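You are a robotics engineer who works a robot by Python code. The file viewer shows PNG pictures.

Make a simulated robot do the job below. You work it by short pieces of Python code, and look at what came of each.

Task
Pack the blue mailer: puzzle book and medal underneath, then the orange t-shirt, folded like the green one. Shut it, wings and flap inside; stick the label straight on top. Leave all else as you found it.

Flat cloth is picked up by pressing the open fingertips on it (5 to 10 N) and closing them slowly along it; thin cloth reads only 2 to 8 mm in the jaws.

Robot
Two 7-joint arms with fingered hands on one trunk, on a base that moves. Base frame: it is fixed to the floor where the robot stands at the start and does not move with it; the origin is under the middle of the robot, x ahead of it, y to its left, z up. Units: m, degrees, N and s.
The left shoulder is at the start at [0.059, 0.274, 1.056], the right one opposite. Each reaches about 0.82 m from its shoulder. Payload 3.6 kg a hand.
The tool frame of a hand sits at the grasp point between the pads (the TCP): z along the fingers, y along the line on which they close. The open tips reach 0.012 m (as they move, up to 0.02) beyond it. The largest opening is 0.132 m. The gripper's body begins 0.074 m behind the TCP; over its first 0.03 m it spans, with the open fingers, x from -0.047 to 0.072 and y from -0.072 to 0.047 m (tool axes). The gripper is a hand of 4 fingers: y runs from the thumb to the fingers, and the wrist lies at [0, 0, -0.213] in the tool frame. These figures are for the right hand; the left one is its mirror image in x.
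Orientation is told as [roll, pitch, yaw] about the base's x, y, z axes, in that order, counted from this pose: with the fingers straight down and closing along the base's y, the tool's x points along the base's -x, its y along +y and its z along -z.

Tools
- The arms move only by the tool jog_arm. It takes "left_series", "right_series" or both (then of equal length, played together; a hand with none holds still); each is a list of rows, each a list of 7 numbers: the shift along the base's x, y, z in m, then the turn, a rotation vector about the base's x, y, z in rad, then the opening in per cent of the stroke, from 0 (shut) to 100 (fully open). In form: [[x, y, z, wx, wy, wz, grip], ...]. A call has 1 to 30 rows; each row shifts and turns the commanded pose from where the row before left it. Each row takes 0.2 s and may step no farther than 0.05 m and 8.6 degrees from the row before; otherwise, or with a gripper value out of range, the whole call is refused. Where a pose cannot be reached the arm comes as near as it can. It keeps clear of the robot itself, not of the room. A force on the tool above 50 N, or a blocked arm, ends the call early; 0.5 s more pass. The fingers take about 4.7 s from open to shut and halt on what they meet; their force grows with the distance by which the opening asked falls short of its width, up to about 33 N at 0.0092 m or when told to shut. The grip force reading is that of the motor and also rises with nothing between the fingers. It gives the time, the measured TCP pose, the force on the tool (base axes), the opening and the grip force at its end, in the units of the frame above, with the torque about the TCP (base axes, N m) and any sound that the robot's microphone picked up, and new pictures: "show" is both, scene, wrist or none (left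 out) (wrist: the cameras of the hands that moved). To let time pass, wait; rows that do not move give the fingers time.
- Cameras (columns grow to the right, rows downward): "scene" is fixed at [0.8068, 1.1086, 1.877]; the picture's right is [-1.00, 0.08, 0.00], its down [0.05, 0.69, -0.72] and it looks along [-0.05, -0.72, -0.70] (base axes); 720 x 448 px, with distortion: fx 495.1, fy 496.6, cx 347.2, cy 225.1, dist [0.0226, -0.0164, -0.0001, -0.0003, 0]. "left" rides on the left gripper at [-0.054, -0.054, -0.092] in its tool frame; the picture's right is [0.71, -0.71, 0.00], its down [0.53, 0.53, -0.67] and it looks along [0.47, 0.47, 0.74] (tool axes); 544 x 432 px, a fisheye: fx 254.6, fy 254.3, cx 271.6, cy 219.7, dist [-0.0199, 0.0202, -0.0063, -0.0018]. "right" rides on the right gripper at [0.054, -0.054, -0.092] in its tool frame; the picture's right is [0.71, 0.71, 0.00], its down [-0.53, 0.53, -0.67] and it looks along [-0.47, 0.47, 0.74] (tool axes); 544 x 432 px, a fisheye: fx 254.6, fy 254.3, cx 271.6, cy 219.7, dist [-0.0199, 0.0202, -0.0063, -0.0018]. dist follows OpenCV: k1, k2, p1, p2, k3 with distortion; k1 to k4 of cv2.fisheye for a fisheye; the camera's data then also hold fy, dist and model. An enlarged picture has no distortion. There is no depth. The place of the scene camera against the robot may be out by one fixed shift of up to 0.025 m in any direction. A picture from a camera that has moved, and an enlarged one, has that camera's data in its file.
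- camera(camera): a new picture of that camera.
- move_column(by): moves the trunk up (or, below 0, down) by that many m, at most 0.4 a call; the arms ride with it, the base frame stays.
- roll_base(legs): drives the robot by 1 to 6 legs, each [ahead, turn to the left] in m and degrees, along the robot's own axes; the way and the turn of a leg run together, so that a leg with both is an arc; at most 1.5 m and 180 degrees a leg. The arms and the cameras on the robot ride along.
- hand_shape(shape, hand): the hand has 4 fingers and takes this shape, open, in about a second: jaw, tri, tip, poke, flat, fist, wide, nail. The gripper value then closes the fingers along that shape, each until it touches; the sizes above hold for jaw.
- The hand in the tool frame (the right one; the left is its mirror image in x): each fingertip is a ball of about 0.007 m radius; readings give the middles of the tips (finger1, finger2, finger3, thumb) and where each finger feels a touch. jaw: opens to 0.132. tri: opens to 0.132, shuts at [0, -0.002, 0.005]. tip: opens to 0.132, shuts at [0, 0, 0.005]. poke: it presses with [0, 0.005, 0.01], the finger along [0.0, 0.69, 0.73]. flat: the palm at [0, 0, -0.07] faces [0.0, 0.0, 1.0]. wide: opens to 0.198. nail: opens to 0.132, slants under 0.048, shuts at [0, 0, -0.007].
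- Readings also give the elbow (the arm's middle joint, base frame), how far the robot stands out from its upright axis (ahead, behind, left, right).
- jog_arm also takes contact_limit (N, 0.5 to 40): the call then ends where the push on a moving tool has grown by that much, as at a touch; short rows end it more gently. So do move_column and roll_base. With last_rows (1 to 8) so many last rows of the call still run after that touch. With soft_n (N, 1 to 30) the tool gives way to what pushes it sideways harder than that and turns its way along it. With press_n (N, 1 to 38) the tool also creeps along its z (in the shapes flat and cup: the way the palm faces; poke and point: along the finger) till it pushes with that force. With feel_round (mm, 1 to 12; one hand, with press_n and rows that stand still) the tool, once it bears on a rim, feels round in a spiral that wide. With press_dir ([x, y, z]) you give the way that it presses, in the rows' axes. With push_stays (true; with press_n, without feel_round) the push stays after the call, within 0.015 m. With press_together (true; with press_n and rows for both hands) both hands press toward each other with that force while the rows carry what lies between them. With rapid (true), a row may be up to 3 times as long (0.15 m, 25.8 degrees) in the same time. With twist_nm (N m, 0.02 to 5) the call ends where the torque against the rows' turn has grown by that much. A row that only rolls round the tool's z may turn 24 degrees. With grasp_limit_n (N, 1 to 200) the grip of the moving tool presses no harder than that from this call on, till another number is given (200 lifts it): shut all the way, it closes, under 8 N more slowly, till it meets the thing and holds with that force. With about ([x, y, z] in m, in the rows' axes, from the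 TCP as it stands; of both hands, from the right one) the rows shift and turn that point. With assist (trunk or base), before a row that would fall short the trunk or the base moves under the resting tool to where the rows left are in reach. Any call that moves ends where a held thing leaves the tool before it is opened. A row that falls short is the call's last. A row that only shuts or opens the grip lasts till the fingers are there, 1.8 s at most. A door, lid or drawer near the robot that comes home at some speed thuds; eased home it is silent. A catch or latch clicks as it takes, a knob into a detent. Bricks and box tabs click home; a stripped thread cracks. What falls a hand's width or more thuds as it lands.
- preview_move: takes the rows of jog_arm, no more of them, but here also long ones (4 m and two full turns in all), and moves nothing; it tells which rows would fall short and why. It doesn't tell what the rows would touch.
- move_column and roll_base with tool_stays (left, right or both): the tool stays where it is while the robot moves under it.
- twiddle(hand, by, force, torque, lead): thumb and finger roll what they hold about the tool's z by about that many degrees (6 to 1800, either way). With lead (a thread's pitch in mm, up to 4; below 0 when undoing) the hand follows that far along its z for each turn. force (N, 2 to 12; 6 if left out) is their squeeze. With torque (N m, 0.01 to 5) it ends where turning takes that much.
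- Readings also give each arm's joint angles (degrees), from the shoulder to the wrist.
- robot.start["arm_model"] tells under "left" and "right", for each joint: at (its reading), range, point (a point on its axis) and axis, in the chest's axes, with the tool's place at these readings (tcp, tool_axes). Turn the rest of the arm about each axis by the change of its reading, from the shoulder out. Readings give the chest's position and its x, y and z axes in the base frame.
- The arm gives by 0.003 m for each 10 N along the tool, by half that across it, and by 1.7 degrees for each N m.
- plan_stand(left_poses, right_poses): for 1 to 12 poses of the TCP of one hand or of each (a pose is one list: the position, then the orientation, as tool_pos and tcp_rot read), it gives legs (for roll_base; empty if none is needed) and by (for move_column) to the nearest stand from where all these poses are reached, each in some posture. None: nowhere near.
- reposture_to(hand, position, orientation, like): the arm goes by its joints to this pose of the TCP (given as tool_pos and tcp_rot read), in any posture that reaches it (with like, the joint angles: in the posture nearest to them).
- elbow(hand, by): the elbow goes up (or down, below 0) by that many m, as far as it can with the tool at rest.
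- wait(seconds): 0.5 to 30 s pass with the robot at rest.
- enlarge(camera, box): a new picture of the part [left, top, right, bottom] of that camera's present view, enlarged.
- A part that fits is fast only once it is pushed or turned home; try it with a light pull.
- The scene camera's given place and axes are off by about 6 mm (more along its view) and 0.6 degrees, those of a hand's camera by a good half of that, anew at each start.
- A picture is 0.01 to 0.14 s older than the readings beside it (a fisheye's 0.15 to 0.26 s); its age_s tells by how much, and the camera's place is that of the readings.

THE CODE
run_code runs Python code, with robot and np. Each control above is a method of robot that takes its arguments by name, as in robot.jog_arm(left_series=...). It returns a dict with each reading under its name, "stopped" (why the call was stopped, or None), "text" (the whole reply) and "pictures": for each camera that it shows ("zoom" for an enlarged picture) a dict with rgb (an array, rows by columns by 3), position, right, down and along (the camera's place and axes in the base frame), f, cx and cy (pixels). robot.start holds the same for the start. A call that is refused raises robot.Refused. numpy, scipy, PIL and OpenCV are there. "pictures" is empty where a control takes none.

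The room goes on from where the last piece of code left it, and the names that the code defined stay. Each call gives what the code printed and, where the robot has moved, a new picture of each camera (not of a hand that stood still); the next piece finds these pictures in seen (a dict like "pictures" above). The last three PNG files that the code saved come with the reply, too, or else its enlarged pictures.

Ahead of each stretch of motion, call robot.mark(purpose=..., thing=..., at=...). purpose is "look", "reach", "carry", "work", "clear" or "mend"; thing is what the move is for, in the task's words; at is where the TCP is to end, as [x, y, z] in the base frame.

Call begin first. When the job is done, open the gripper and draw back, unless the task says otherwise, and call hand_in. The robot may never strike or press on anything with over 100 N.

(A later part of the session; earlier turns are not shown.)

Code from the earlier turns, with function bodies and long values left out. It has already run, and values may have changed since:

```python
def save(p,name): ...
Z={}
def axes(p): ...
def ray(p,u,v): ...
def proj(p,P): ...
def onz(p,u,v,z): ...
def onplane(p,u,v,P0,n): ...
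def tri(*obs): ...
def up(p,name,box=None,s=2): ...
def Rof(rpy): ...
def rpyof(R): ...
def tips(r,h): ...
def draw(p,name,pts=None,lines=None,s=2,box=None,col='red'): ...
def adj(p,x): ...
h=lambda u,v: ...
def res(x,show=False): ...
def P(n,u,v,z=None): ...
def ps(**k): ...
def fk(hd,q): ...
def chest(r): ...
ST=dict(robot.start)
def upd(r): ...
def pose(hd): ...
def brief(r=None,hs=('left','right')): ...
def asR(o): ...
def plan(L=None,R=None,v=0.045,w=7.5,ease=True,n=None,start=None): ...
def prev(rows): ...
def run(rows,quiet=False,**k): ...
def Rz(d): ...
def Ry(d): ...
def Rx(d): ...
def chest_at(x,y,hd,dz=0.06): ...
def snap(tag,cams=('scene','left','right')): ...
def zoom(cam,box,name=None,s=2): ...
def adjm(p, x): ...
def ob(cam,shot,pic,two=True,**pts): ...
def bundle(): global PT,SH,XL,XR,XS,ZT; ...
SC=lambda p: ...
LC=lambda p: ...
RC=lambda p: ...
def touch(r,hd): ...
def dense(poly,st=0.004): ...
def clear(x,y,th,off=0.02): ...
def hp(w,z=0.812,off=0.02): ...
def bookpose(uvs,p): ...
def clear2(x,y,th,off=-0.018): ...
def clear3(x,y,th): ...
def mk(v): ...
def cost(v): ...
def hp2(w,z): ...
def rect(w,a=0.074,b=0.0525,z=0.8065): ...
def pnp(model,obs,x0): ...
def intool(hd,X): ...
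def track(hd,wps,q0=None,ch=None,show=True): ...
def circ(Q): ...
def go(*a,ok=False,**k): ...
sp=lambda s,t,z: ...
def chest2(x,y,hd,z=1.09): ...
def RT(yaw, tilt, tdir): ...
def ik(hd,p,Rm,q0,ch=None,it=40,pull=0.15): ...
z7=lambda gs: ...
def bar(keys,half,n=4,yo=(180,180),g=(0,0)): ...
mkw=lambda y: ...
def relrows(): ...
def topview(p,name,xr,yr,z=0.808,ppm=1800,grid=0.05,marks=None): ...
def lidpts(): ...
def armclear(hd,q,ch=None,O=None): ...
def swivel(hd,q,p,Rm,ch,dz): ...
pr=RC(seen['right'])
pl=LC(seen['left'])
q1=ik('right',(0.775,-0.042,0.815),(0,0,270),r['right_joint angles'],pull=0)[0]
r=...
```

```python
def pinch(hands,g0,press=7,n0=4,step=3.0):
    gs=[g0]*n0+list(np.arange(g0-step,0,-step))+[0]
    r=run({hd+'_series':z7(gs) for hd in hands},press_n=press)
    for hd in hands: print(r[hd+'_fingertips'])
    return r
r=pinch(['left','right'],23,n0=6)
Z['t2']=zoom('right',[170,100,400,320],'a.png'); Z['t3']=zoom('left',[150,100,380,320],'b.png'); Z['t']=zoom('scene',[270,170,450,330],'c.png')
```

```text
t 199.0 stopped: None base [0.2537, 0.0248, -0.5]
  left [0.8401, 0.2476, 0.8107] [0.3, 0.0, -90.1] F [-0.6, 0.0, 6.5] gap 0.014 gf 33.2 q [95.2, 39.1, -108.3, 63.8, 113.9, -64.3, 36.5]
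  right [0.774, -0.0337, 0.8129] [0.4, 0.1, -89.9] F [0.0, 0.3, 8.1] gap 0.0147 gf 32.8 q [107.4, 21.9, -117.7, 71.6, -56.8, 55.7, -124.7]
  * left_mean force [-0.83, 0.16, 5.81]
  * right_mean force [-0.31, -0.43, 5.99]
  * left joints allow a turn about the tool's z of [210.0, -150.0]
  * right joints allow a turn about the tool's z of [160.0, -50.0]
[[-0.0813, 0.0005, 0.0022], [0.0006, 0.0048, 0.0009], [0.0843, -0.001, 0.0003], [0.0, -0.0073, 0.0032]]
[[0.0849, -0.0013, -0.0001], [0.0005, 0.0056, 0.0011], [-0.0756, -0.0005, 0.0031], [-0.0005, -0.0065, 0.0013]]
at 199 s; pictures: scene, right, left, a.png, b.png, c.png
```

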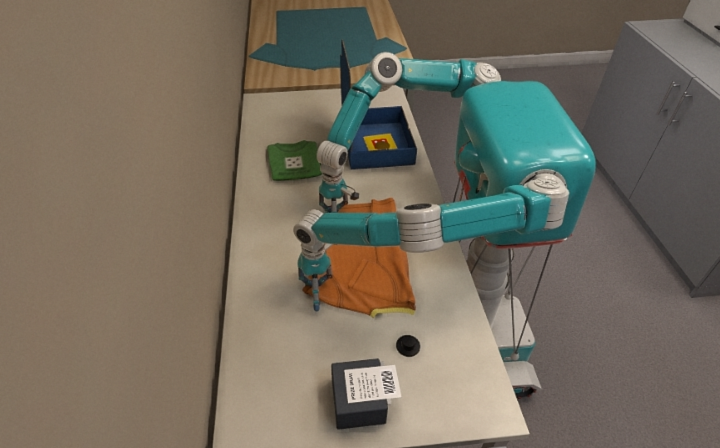

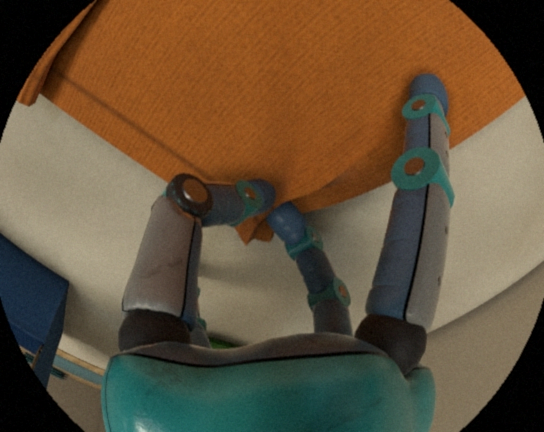

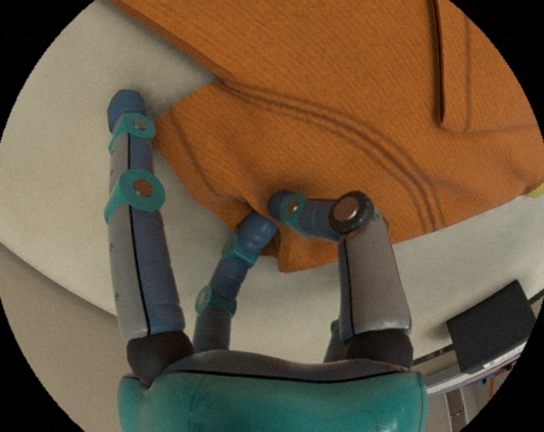

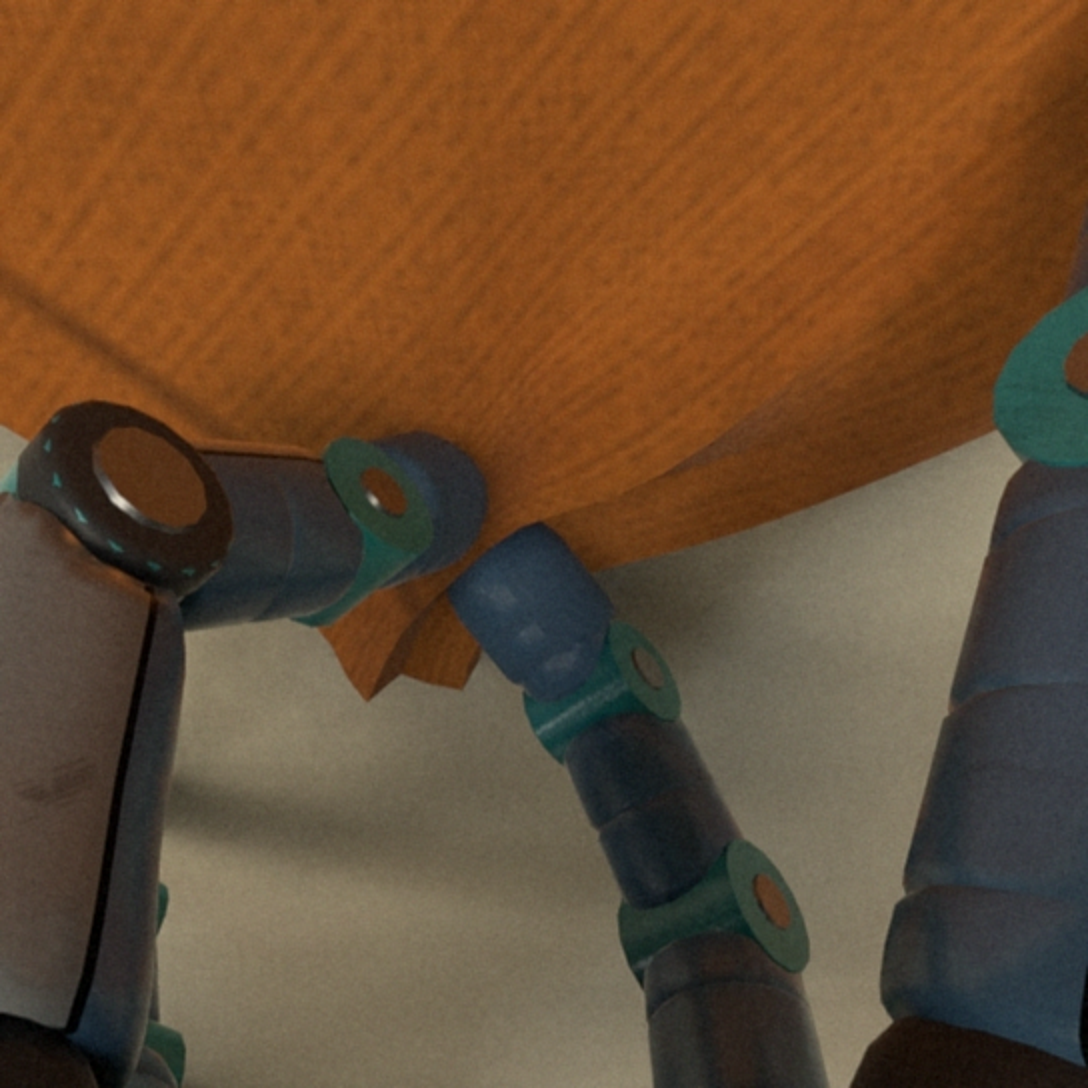

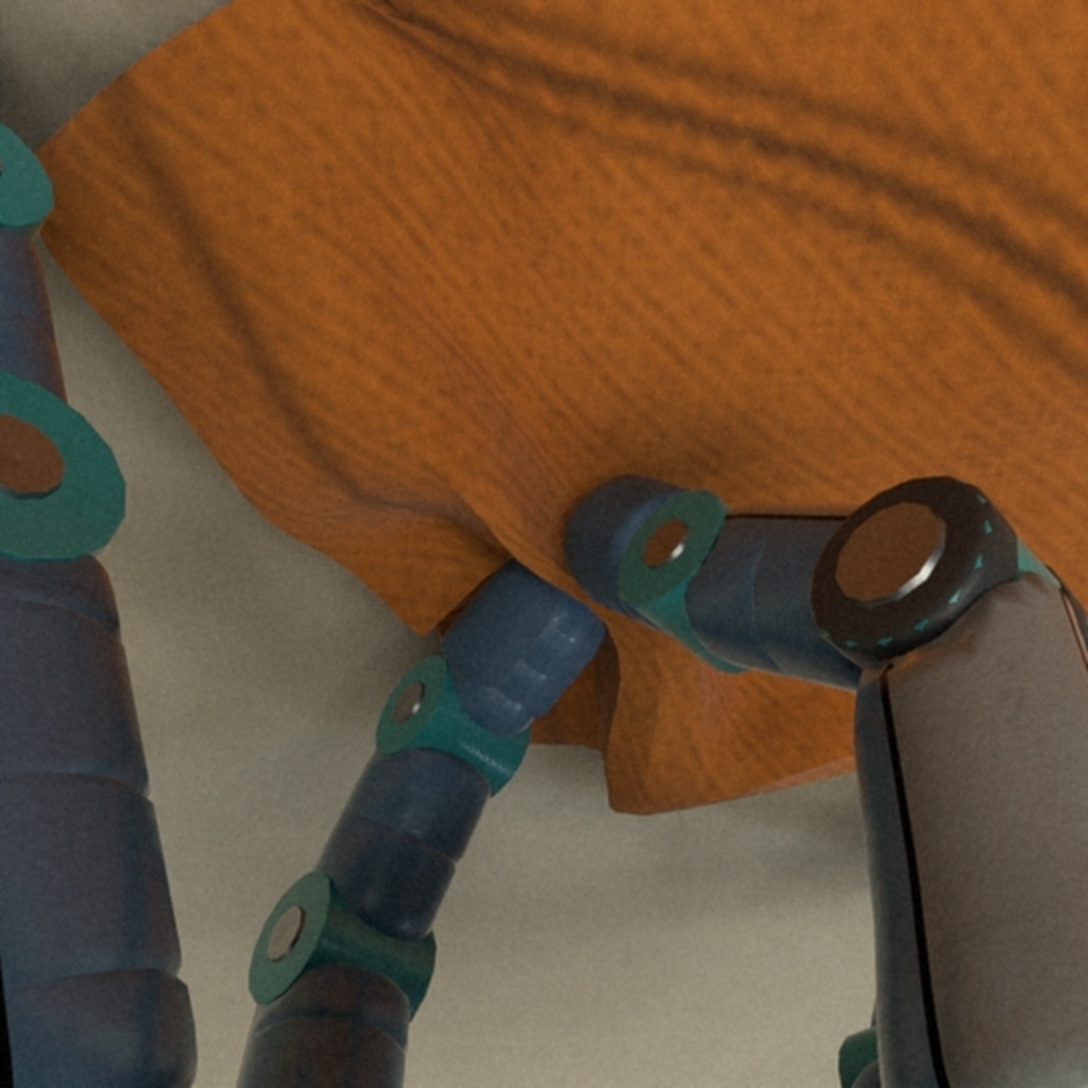

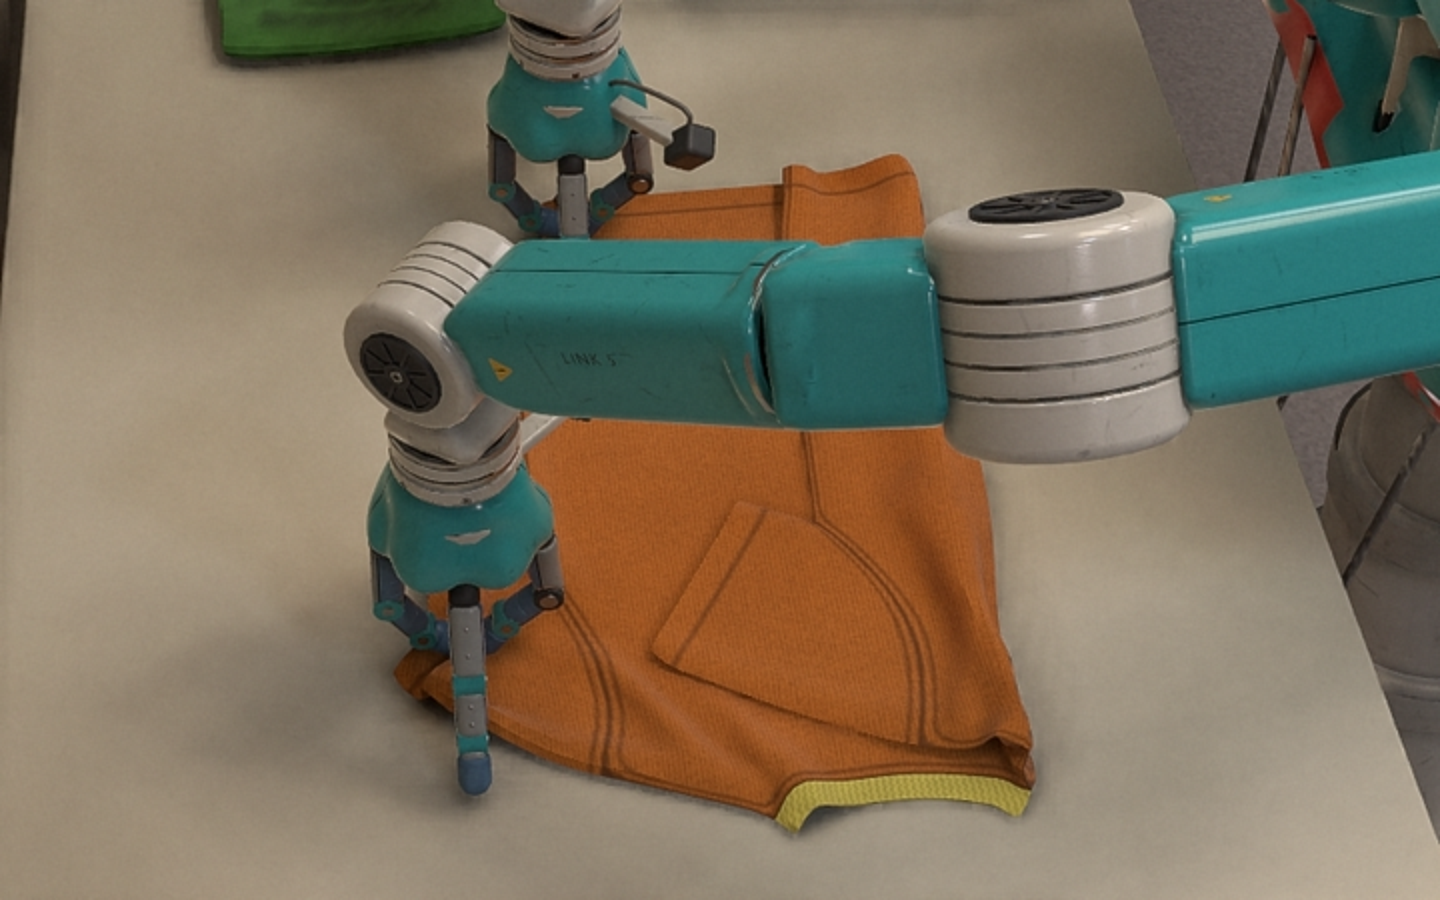

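```python
robot.mark(purpose='work',thing='orange t-shirt',at=[0.655,0.248,0.838])
tl=[0,5,13,20]
WL=[((x,0.2465,z),RT(270,t,0),0) for (x,z),t in zip([(0.812,0.866),(0.745,0.892),(0.685,0.872),(0.655,0.84)],tl)]
WR=[((x,-0.0337,z),RT(270,t,0),0) for (x,z),t in zip([(0.768,0.832),(0.748,0.844),(0.728,0.841),(0.714,0.834)],tl)]
r=go(L=WL,R=WR,v=0.016,w=3)
Z['t']=zoom('scene',[290,170,450,330],'c.png')
```

```text
rows 17 every row is in reach
left fingertips at the last pose, as now bent (base frame): [[0.656, 0.166, 0.834], [0.66, 0.247, 0.836], [0.655, 0.331, 0.836], [0.649, 0.247, 0.831]]
right fingertips at the last pose, as now bent (base frame): [[0.714, 0.051, 0.831], [0.72, -0.034, 0.832], [0.715, -0.11, 0.828], [0.708, -0.034, 0.827]]
t 203.0 stopped: None base [0.2537, 0.0248, -0.5]
  left [0.6549, 0.2462, 0.8357] [19.8, -0.1, -90.1] F [-0.4, -0.1, -0.1] gap 0.0136 gf 33.5 q [107.8, 60.6, -119.2, 133.7, 60.3, -54.2, 104.5]
  right [0.7139, -0.0345, 0.8302] [19.6, -0.2, -90.0] F [0.3, -0.2, -0.7] gap 0.014 gf 33.1 q [124.2, 22.0, -128.3, 105.9, -92.5, 35.8, -73.9]
  * left joints allow a turn about the tool's z of [300.0, -80.0]
  * right joints allow a turn about the tool's z of [250.0, -100.0]
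at 203 s; pictures: scene, right, left, c.png
```

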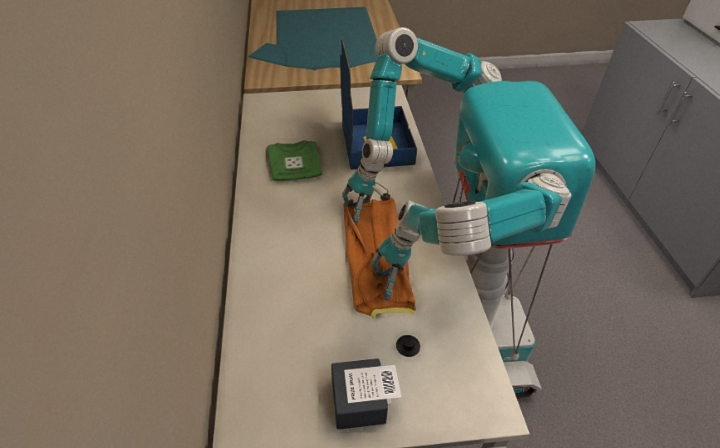

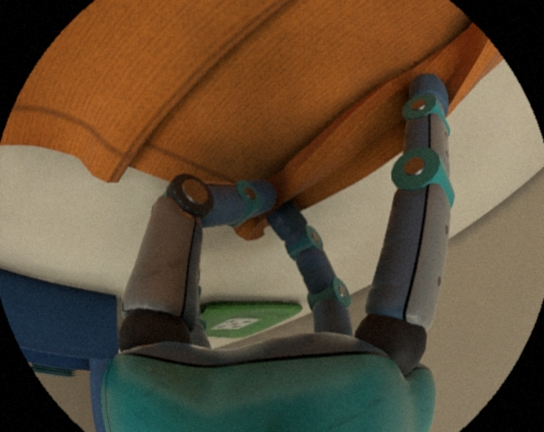

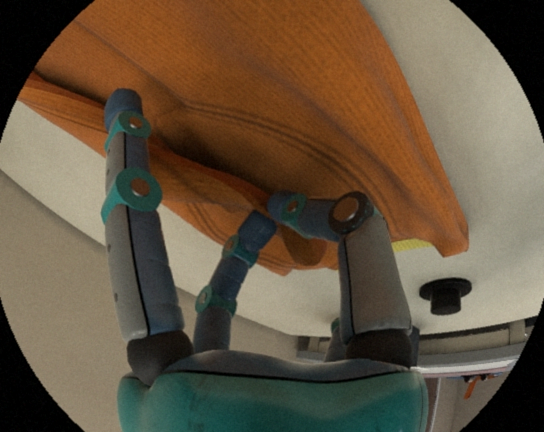

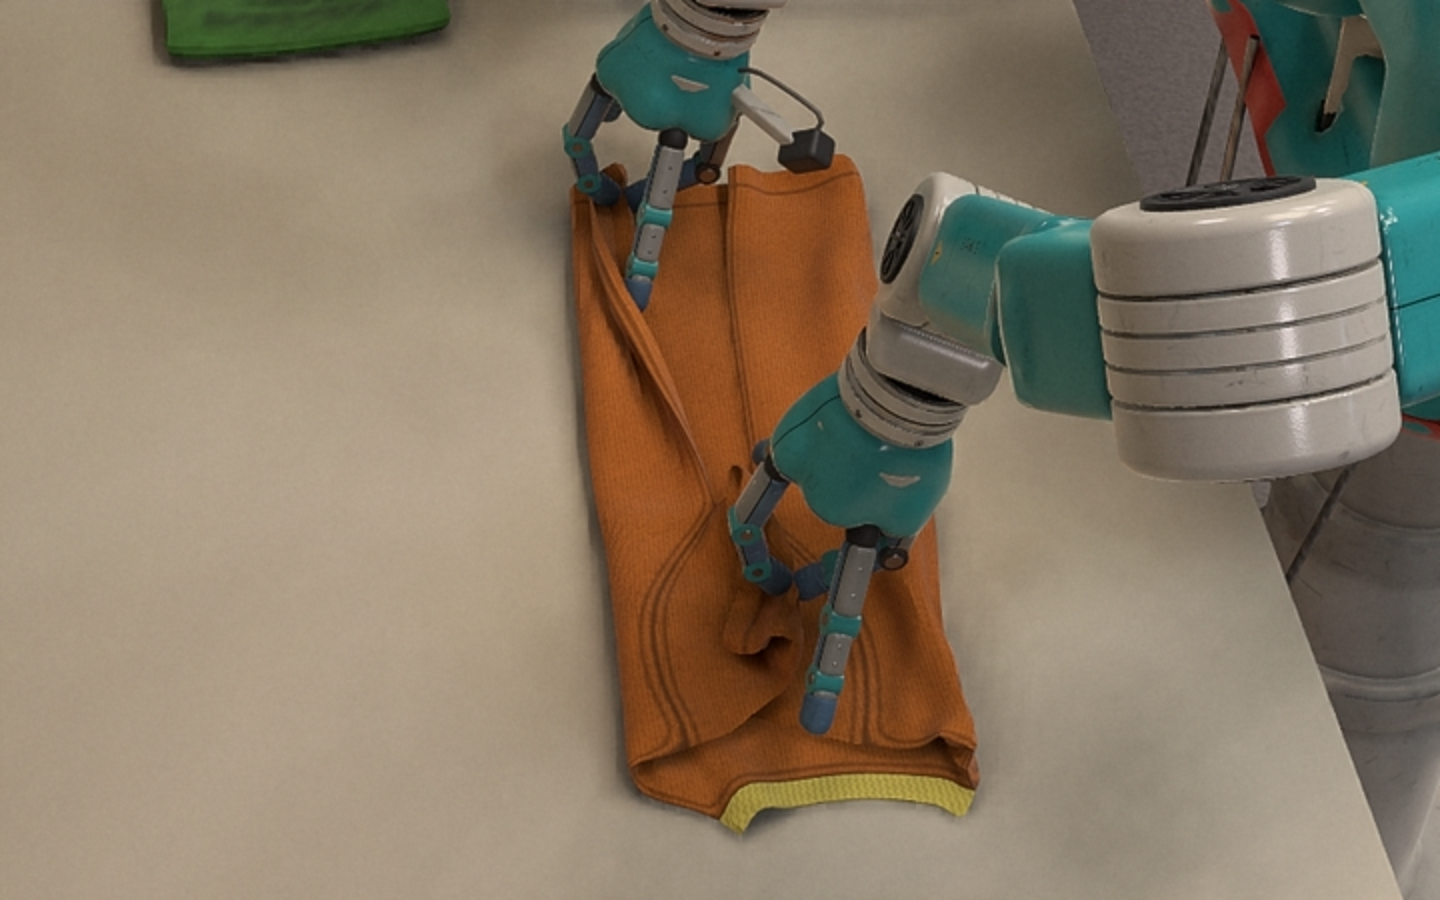

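```python
print(ST.keys())
p=robot.camera(camera='scene')
print(p['text'][:500])
```

```text
dict_keys(['stopped', 'text', 'clock', 'left_tool_pos', 'left_tcp_rot', 'left_force', 'left_moment', 'left_finger_gap', 'left_grip_force', 'left_shape', 'left_fingertips', 'left_joint angles', 'left_elbow', 'right_tool_pos', 'right_tcp_rot', 'right_force', 'right_moment', 'right_finger_gap', 'right_grip_force', 'right_shape', 'right_fingertips', 'right_joint angles', 'right_elbow', 'trunk travel left (down, up)', 'robot x, y, heading', 'stands out', 'chest position', 'chest axes', 'pictures', 'arm_model', "left joints allow a turn about the tool's z of", "right joints allow a turn about the tool's z of", 'left_touch', 'left_mean force', 'right_mean force', 'stopped in row 4 (left hand)', 'stopped in row 6 (left hand)', 'stopped in row 21 (left hand)'])
taken
at 203 s; pictures: none, as the robot has not moved
```

```python
z=zoom('scene',[300,150,560,312],'a.png')
ps_=SC(robot.camera(camera='scene')['pictures']['scene'])
topview(SC(z),'b.png',(0.45,0.9),(-0.2,0.5),z=0.812,ppm=1500)
pr=RC(robot.camera(camera='right')['pictures']['right']); up(pr,'c.png')
print(z['rgb'].shape)
```

```text
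(450, 720, 3)
at 203 s; pictures: a.png, b.png, c.png
```

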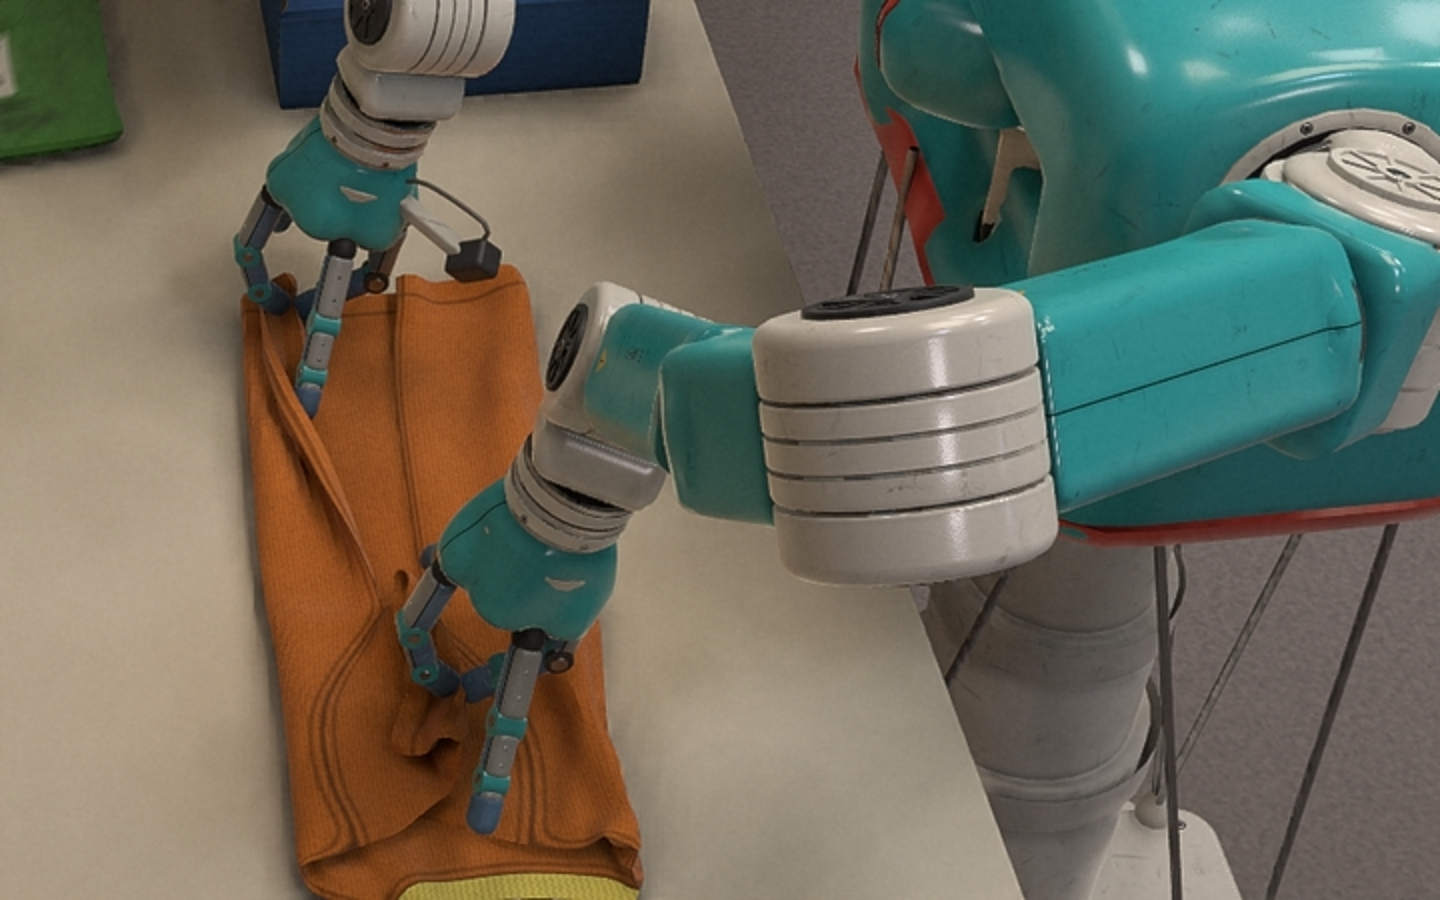

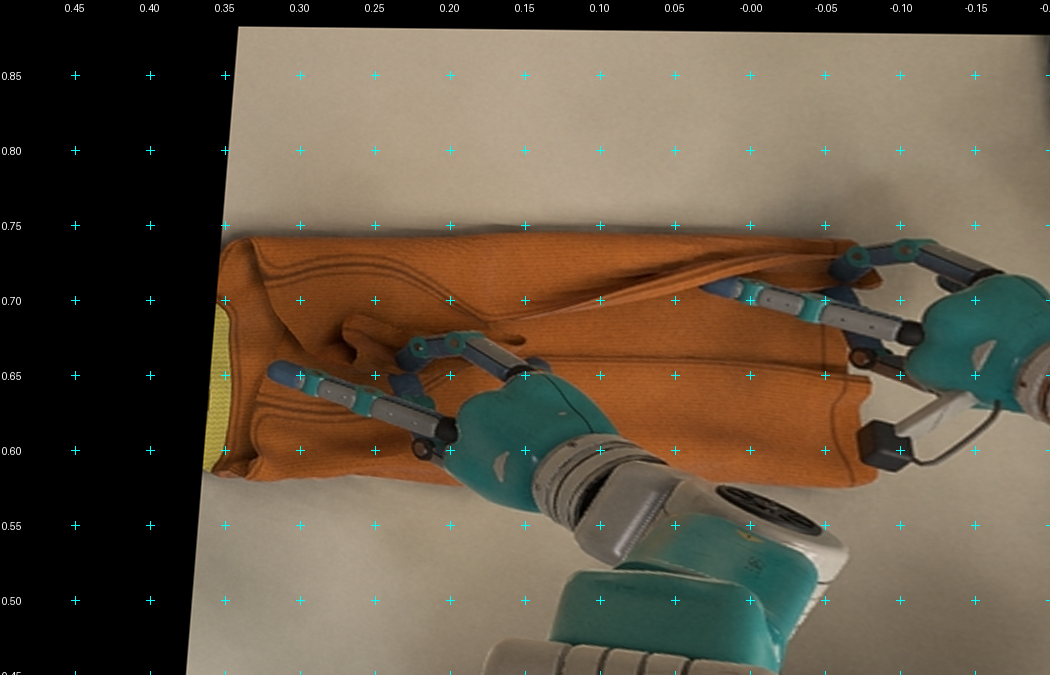

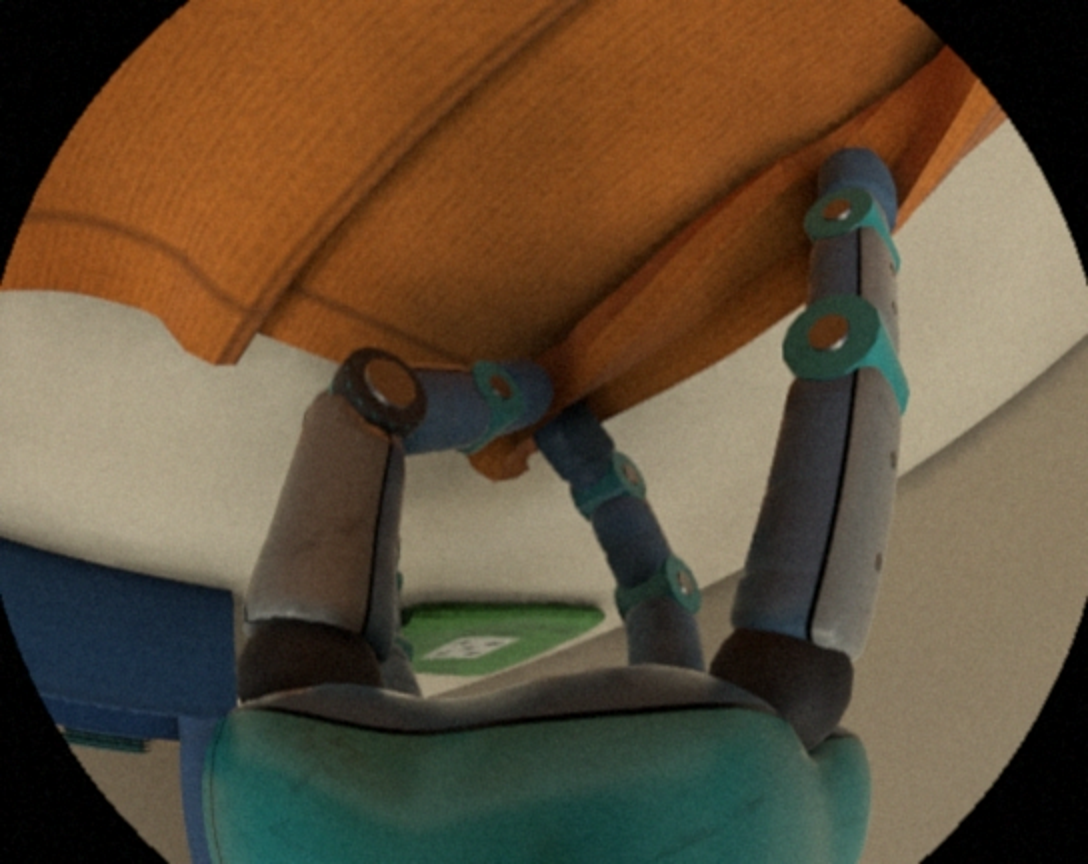

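```python
robot.mark(purpose='clear',thing='orange t-shirt',at=[0.68,-0.035,0.89])
L=[[-0.002,0,-0.001,0,0,0,0],[-0.002,0,-0.001,0,0,0,0]]+relrows()
R=[[-0.004,0,-0.001,0,0,0,0],[-0.005,0,-0.001,0,0,0,0]]+relrows()
rows={'left_series':L,'right_series':R}
print(robot.preview_move(**rows)['text'][:400])
r=run(rows)
z=zoom('scene',[300,170,560,332],'a.png')
topview(SC(z),'b.png',(0.45,0.9),(-0.2,0.5),z=0.812,ppm=1500)
```

```text
every row is in reach
left fingertips at the last pose, as now bent (base frame): [[0.629, 0.165, 0.891], [0.634, 0.247, 0.892], [0.629, 0.331, 0.892], [0.622, 0.247, 0.89]]
right fingertips at the last pose, as now bent (base frame): [[0.683, 0.051, 0.887], [0.689, -0.034, 0.887], [0.683, -0.109, 0.884], [0.676, -0.034, 0.885]]
t 207.2 stopped: None base [0.2537, 0.0248, -0.5]
  left [0.6288, 0.2469, 0.8931] [5.0, 0.1, -90.2] F [-0.4, -0.1, -0.2] gap 0.0574 gf 0.0 q [116.7, 65.1, -116.0, 129.8, 95.6, -56.4, 79.7]
  right [0.6826, -0.0339, 0.8872] [4.9, 0.0, -89.9] F [0.1, -0.2, -0.3] gap 0.0588 gf 0.0 q [122.6, 32.0, -116.4, 103.3, -65.7, 50.1, -101.4]
  * left joints allow a turn about the tool's z of [250.0, -90.0]
  * right joints allow a turn about the tool's z of [310.0, -70.0]
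at 207 s; pictures: scene, right, left, a.png, b.png
```

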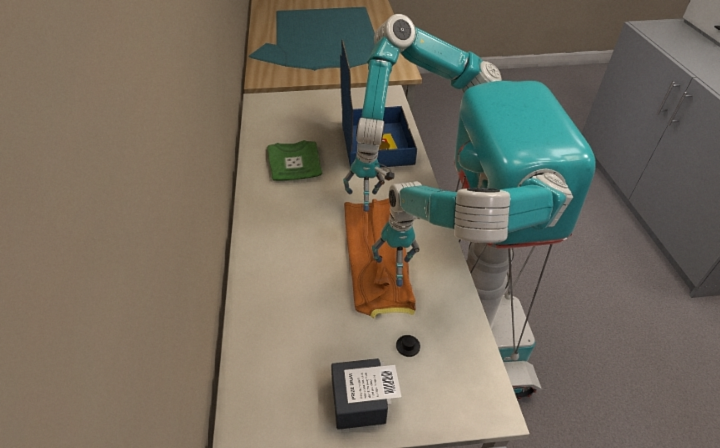

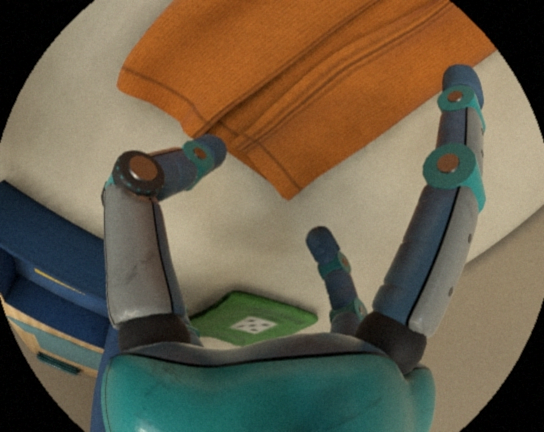

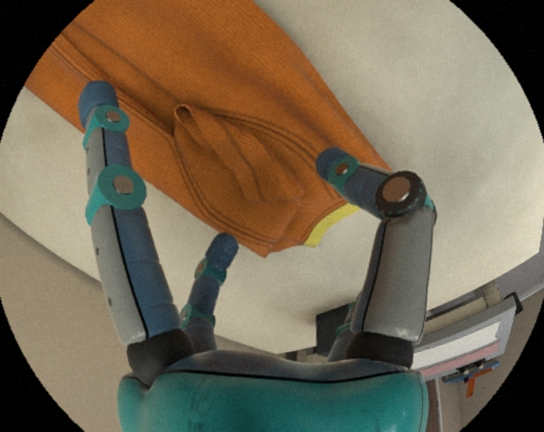

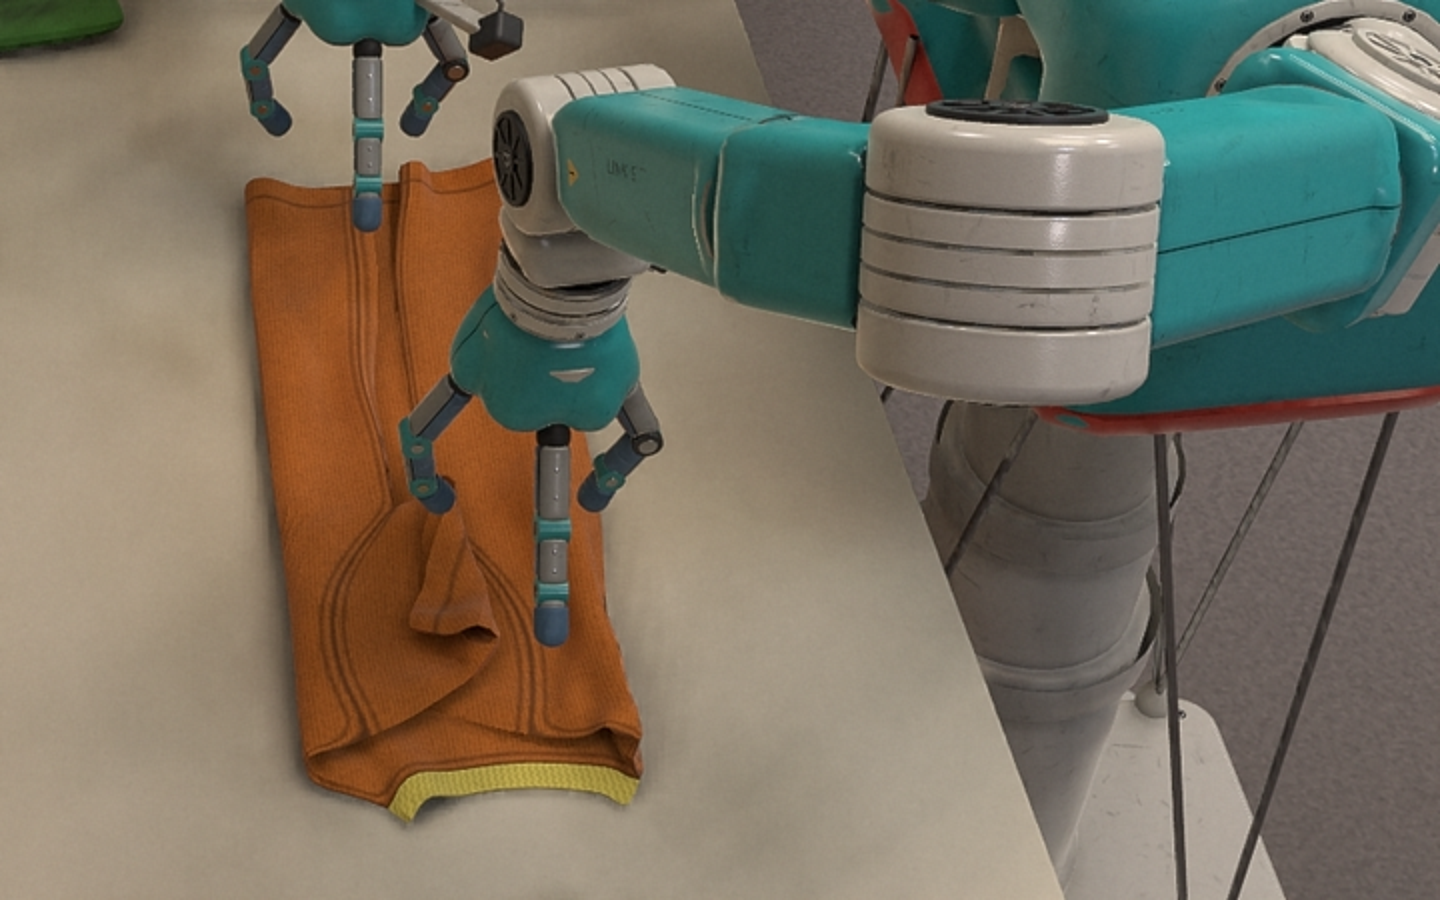

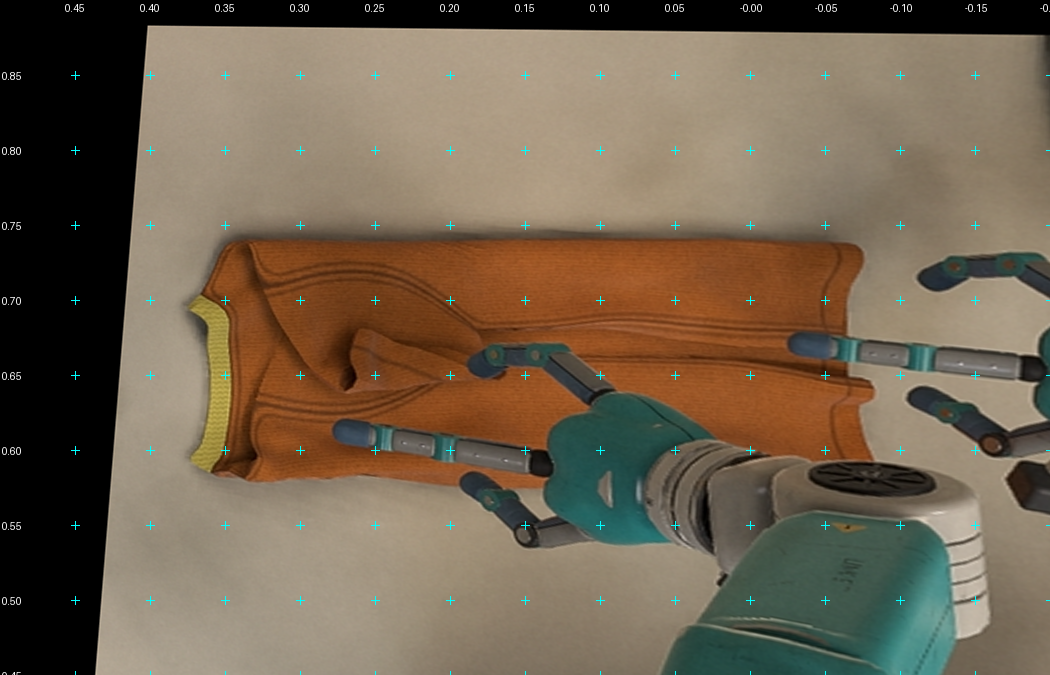

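```python
zl=zoom('left',[120,60,380,270],'a.png')
zs=zoom('scene',[340,240,460,330],'b.png')
zg=zoom('scene',[245,120,345,195],'c.png')
print(zl['rgb'].shape,zs['rgb'].shape,zg['rgb'].shape)
print(ST['stands out'])
```

```text
(544, 544, 3) (450, 720, 3) (450, 720, 3)
[0.49, 0.26, 0.53, 0.35]
at 207 s; pictures: a.png, b.png, c.png
```

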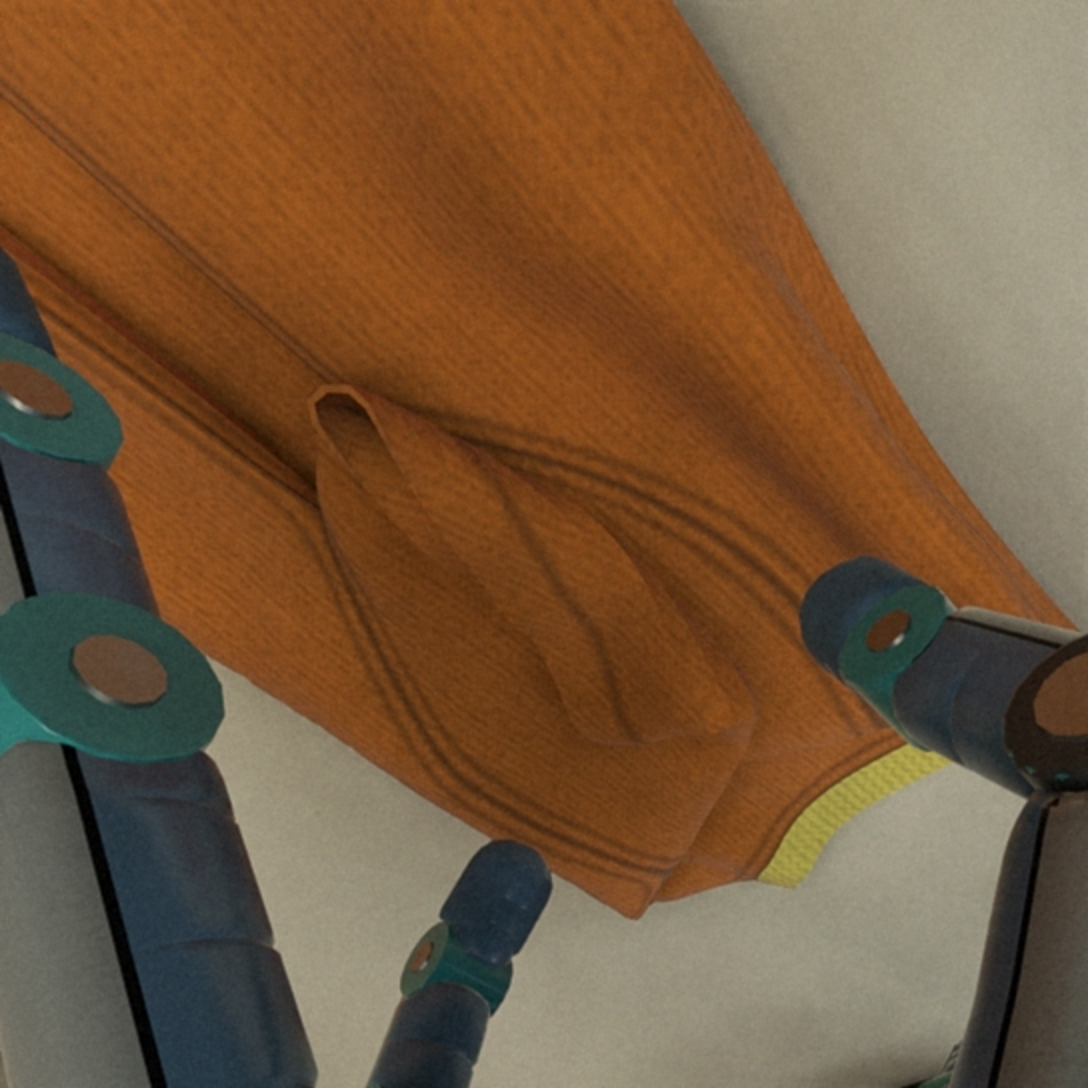

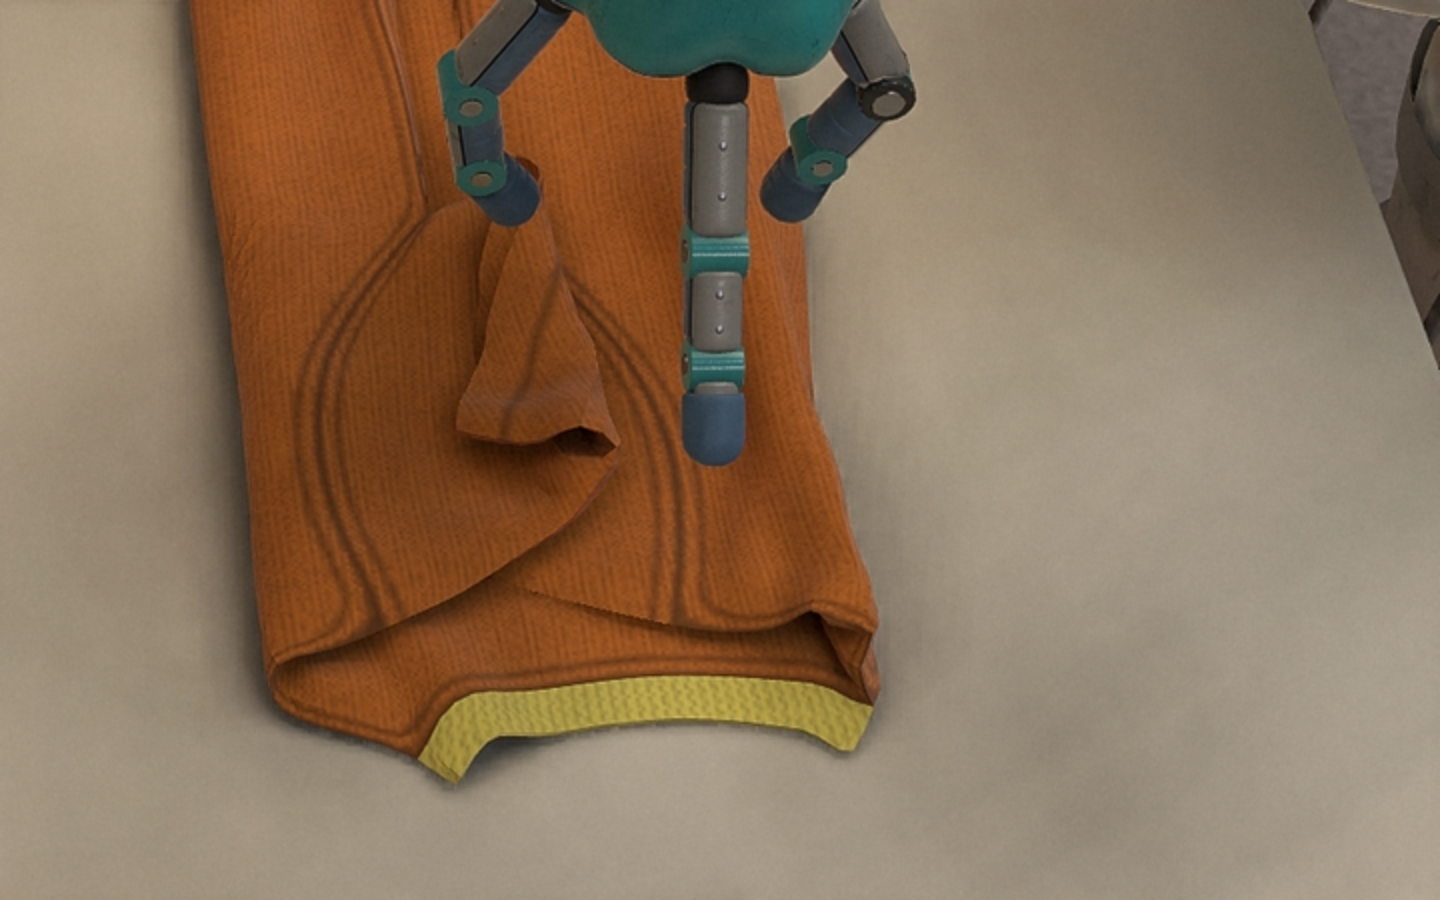

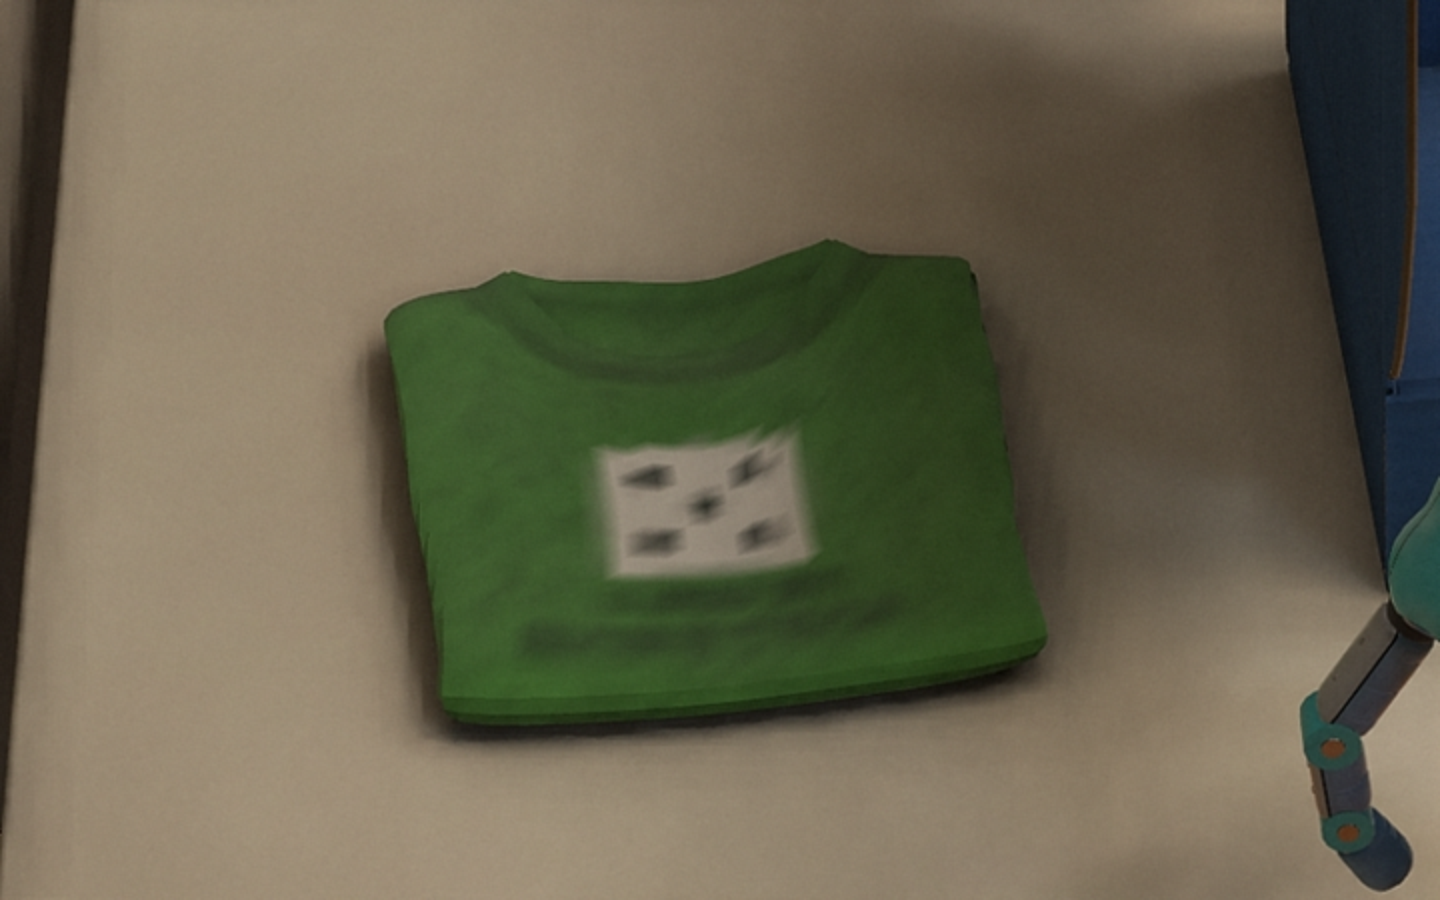

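```python
A=LC(zl);B=SC(zs)
for nm,a,b in [('ear corner',(585,738),(457,430)),('hem line end',(634,742),(502,440)),('loop',(755,722),(618,445)),('small loop',(335,385),(528,158)),('collar tip',(795,888),(457,786)),('shoulder',(637,920),(270,665)),('armpit',(318,505),(428,205))]:
    print(nm,tri((A,*h(*a)),(B,*h(*b))))
G=SC(zg)
for z_ in (0.81,0.82,0.83): print(z_,[onz(G,*h(*p),z_).round(3).tolist() for p in [(385,320),(970,262),(1047,640),(442,700)]])
```

```text
ear corner (array([0.6832, 0.2702, 0.8237]), [0.0006, 0.0006])
hem line end (array([0.6721, 0.2775, 0.8274]), [0.0005, 0.0005])
loop (array([0.6422, 0.2879, 0.8345]), [0.0002, 0.0002])
small loop (array([0.6512, 0.1801, 0.8284]), [0.0013, 0.0013])
collar tip (array([0.6942, 0.3727, 0.8068]), [0.0, 0.0])
shoulder (array([0.7386, 0.34  , 0.818 ]), [0.0009, 0.0009])
armpit (array([0.6802, 0.1889, 0.8208]), [0.0015, 0.0015])
0.81 [[0.994, -0.401, 0.81], [0.816, -0.417, 0.81], [0.801, -0.229, 0.81], [0.971, -0.216, 0.81]]
0.82 [[0.992, -0.387, 0.82], [0.816, -0.402, 0.82], [0.801, -0.217, 0.82], [0.97, -0.204, 0.82]]
0.83 [[0.99, -0.372, 0.83], [0.816, -0.388, 0.83], [0.801, -0.204, 0.83], [0.968, -0.191, 0.83]]
at 207 s; pictures: none, as the robot has not moved
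```

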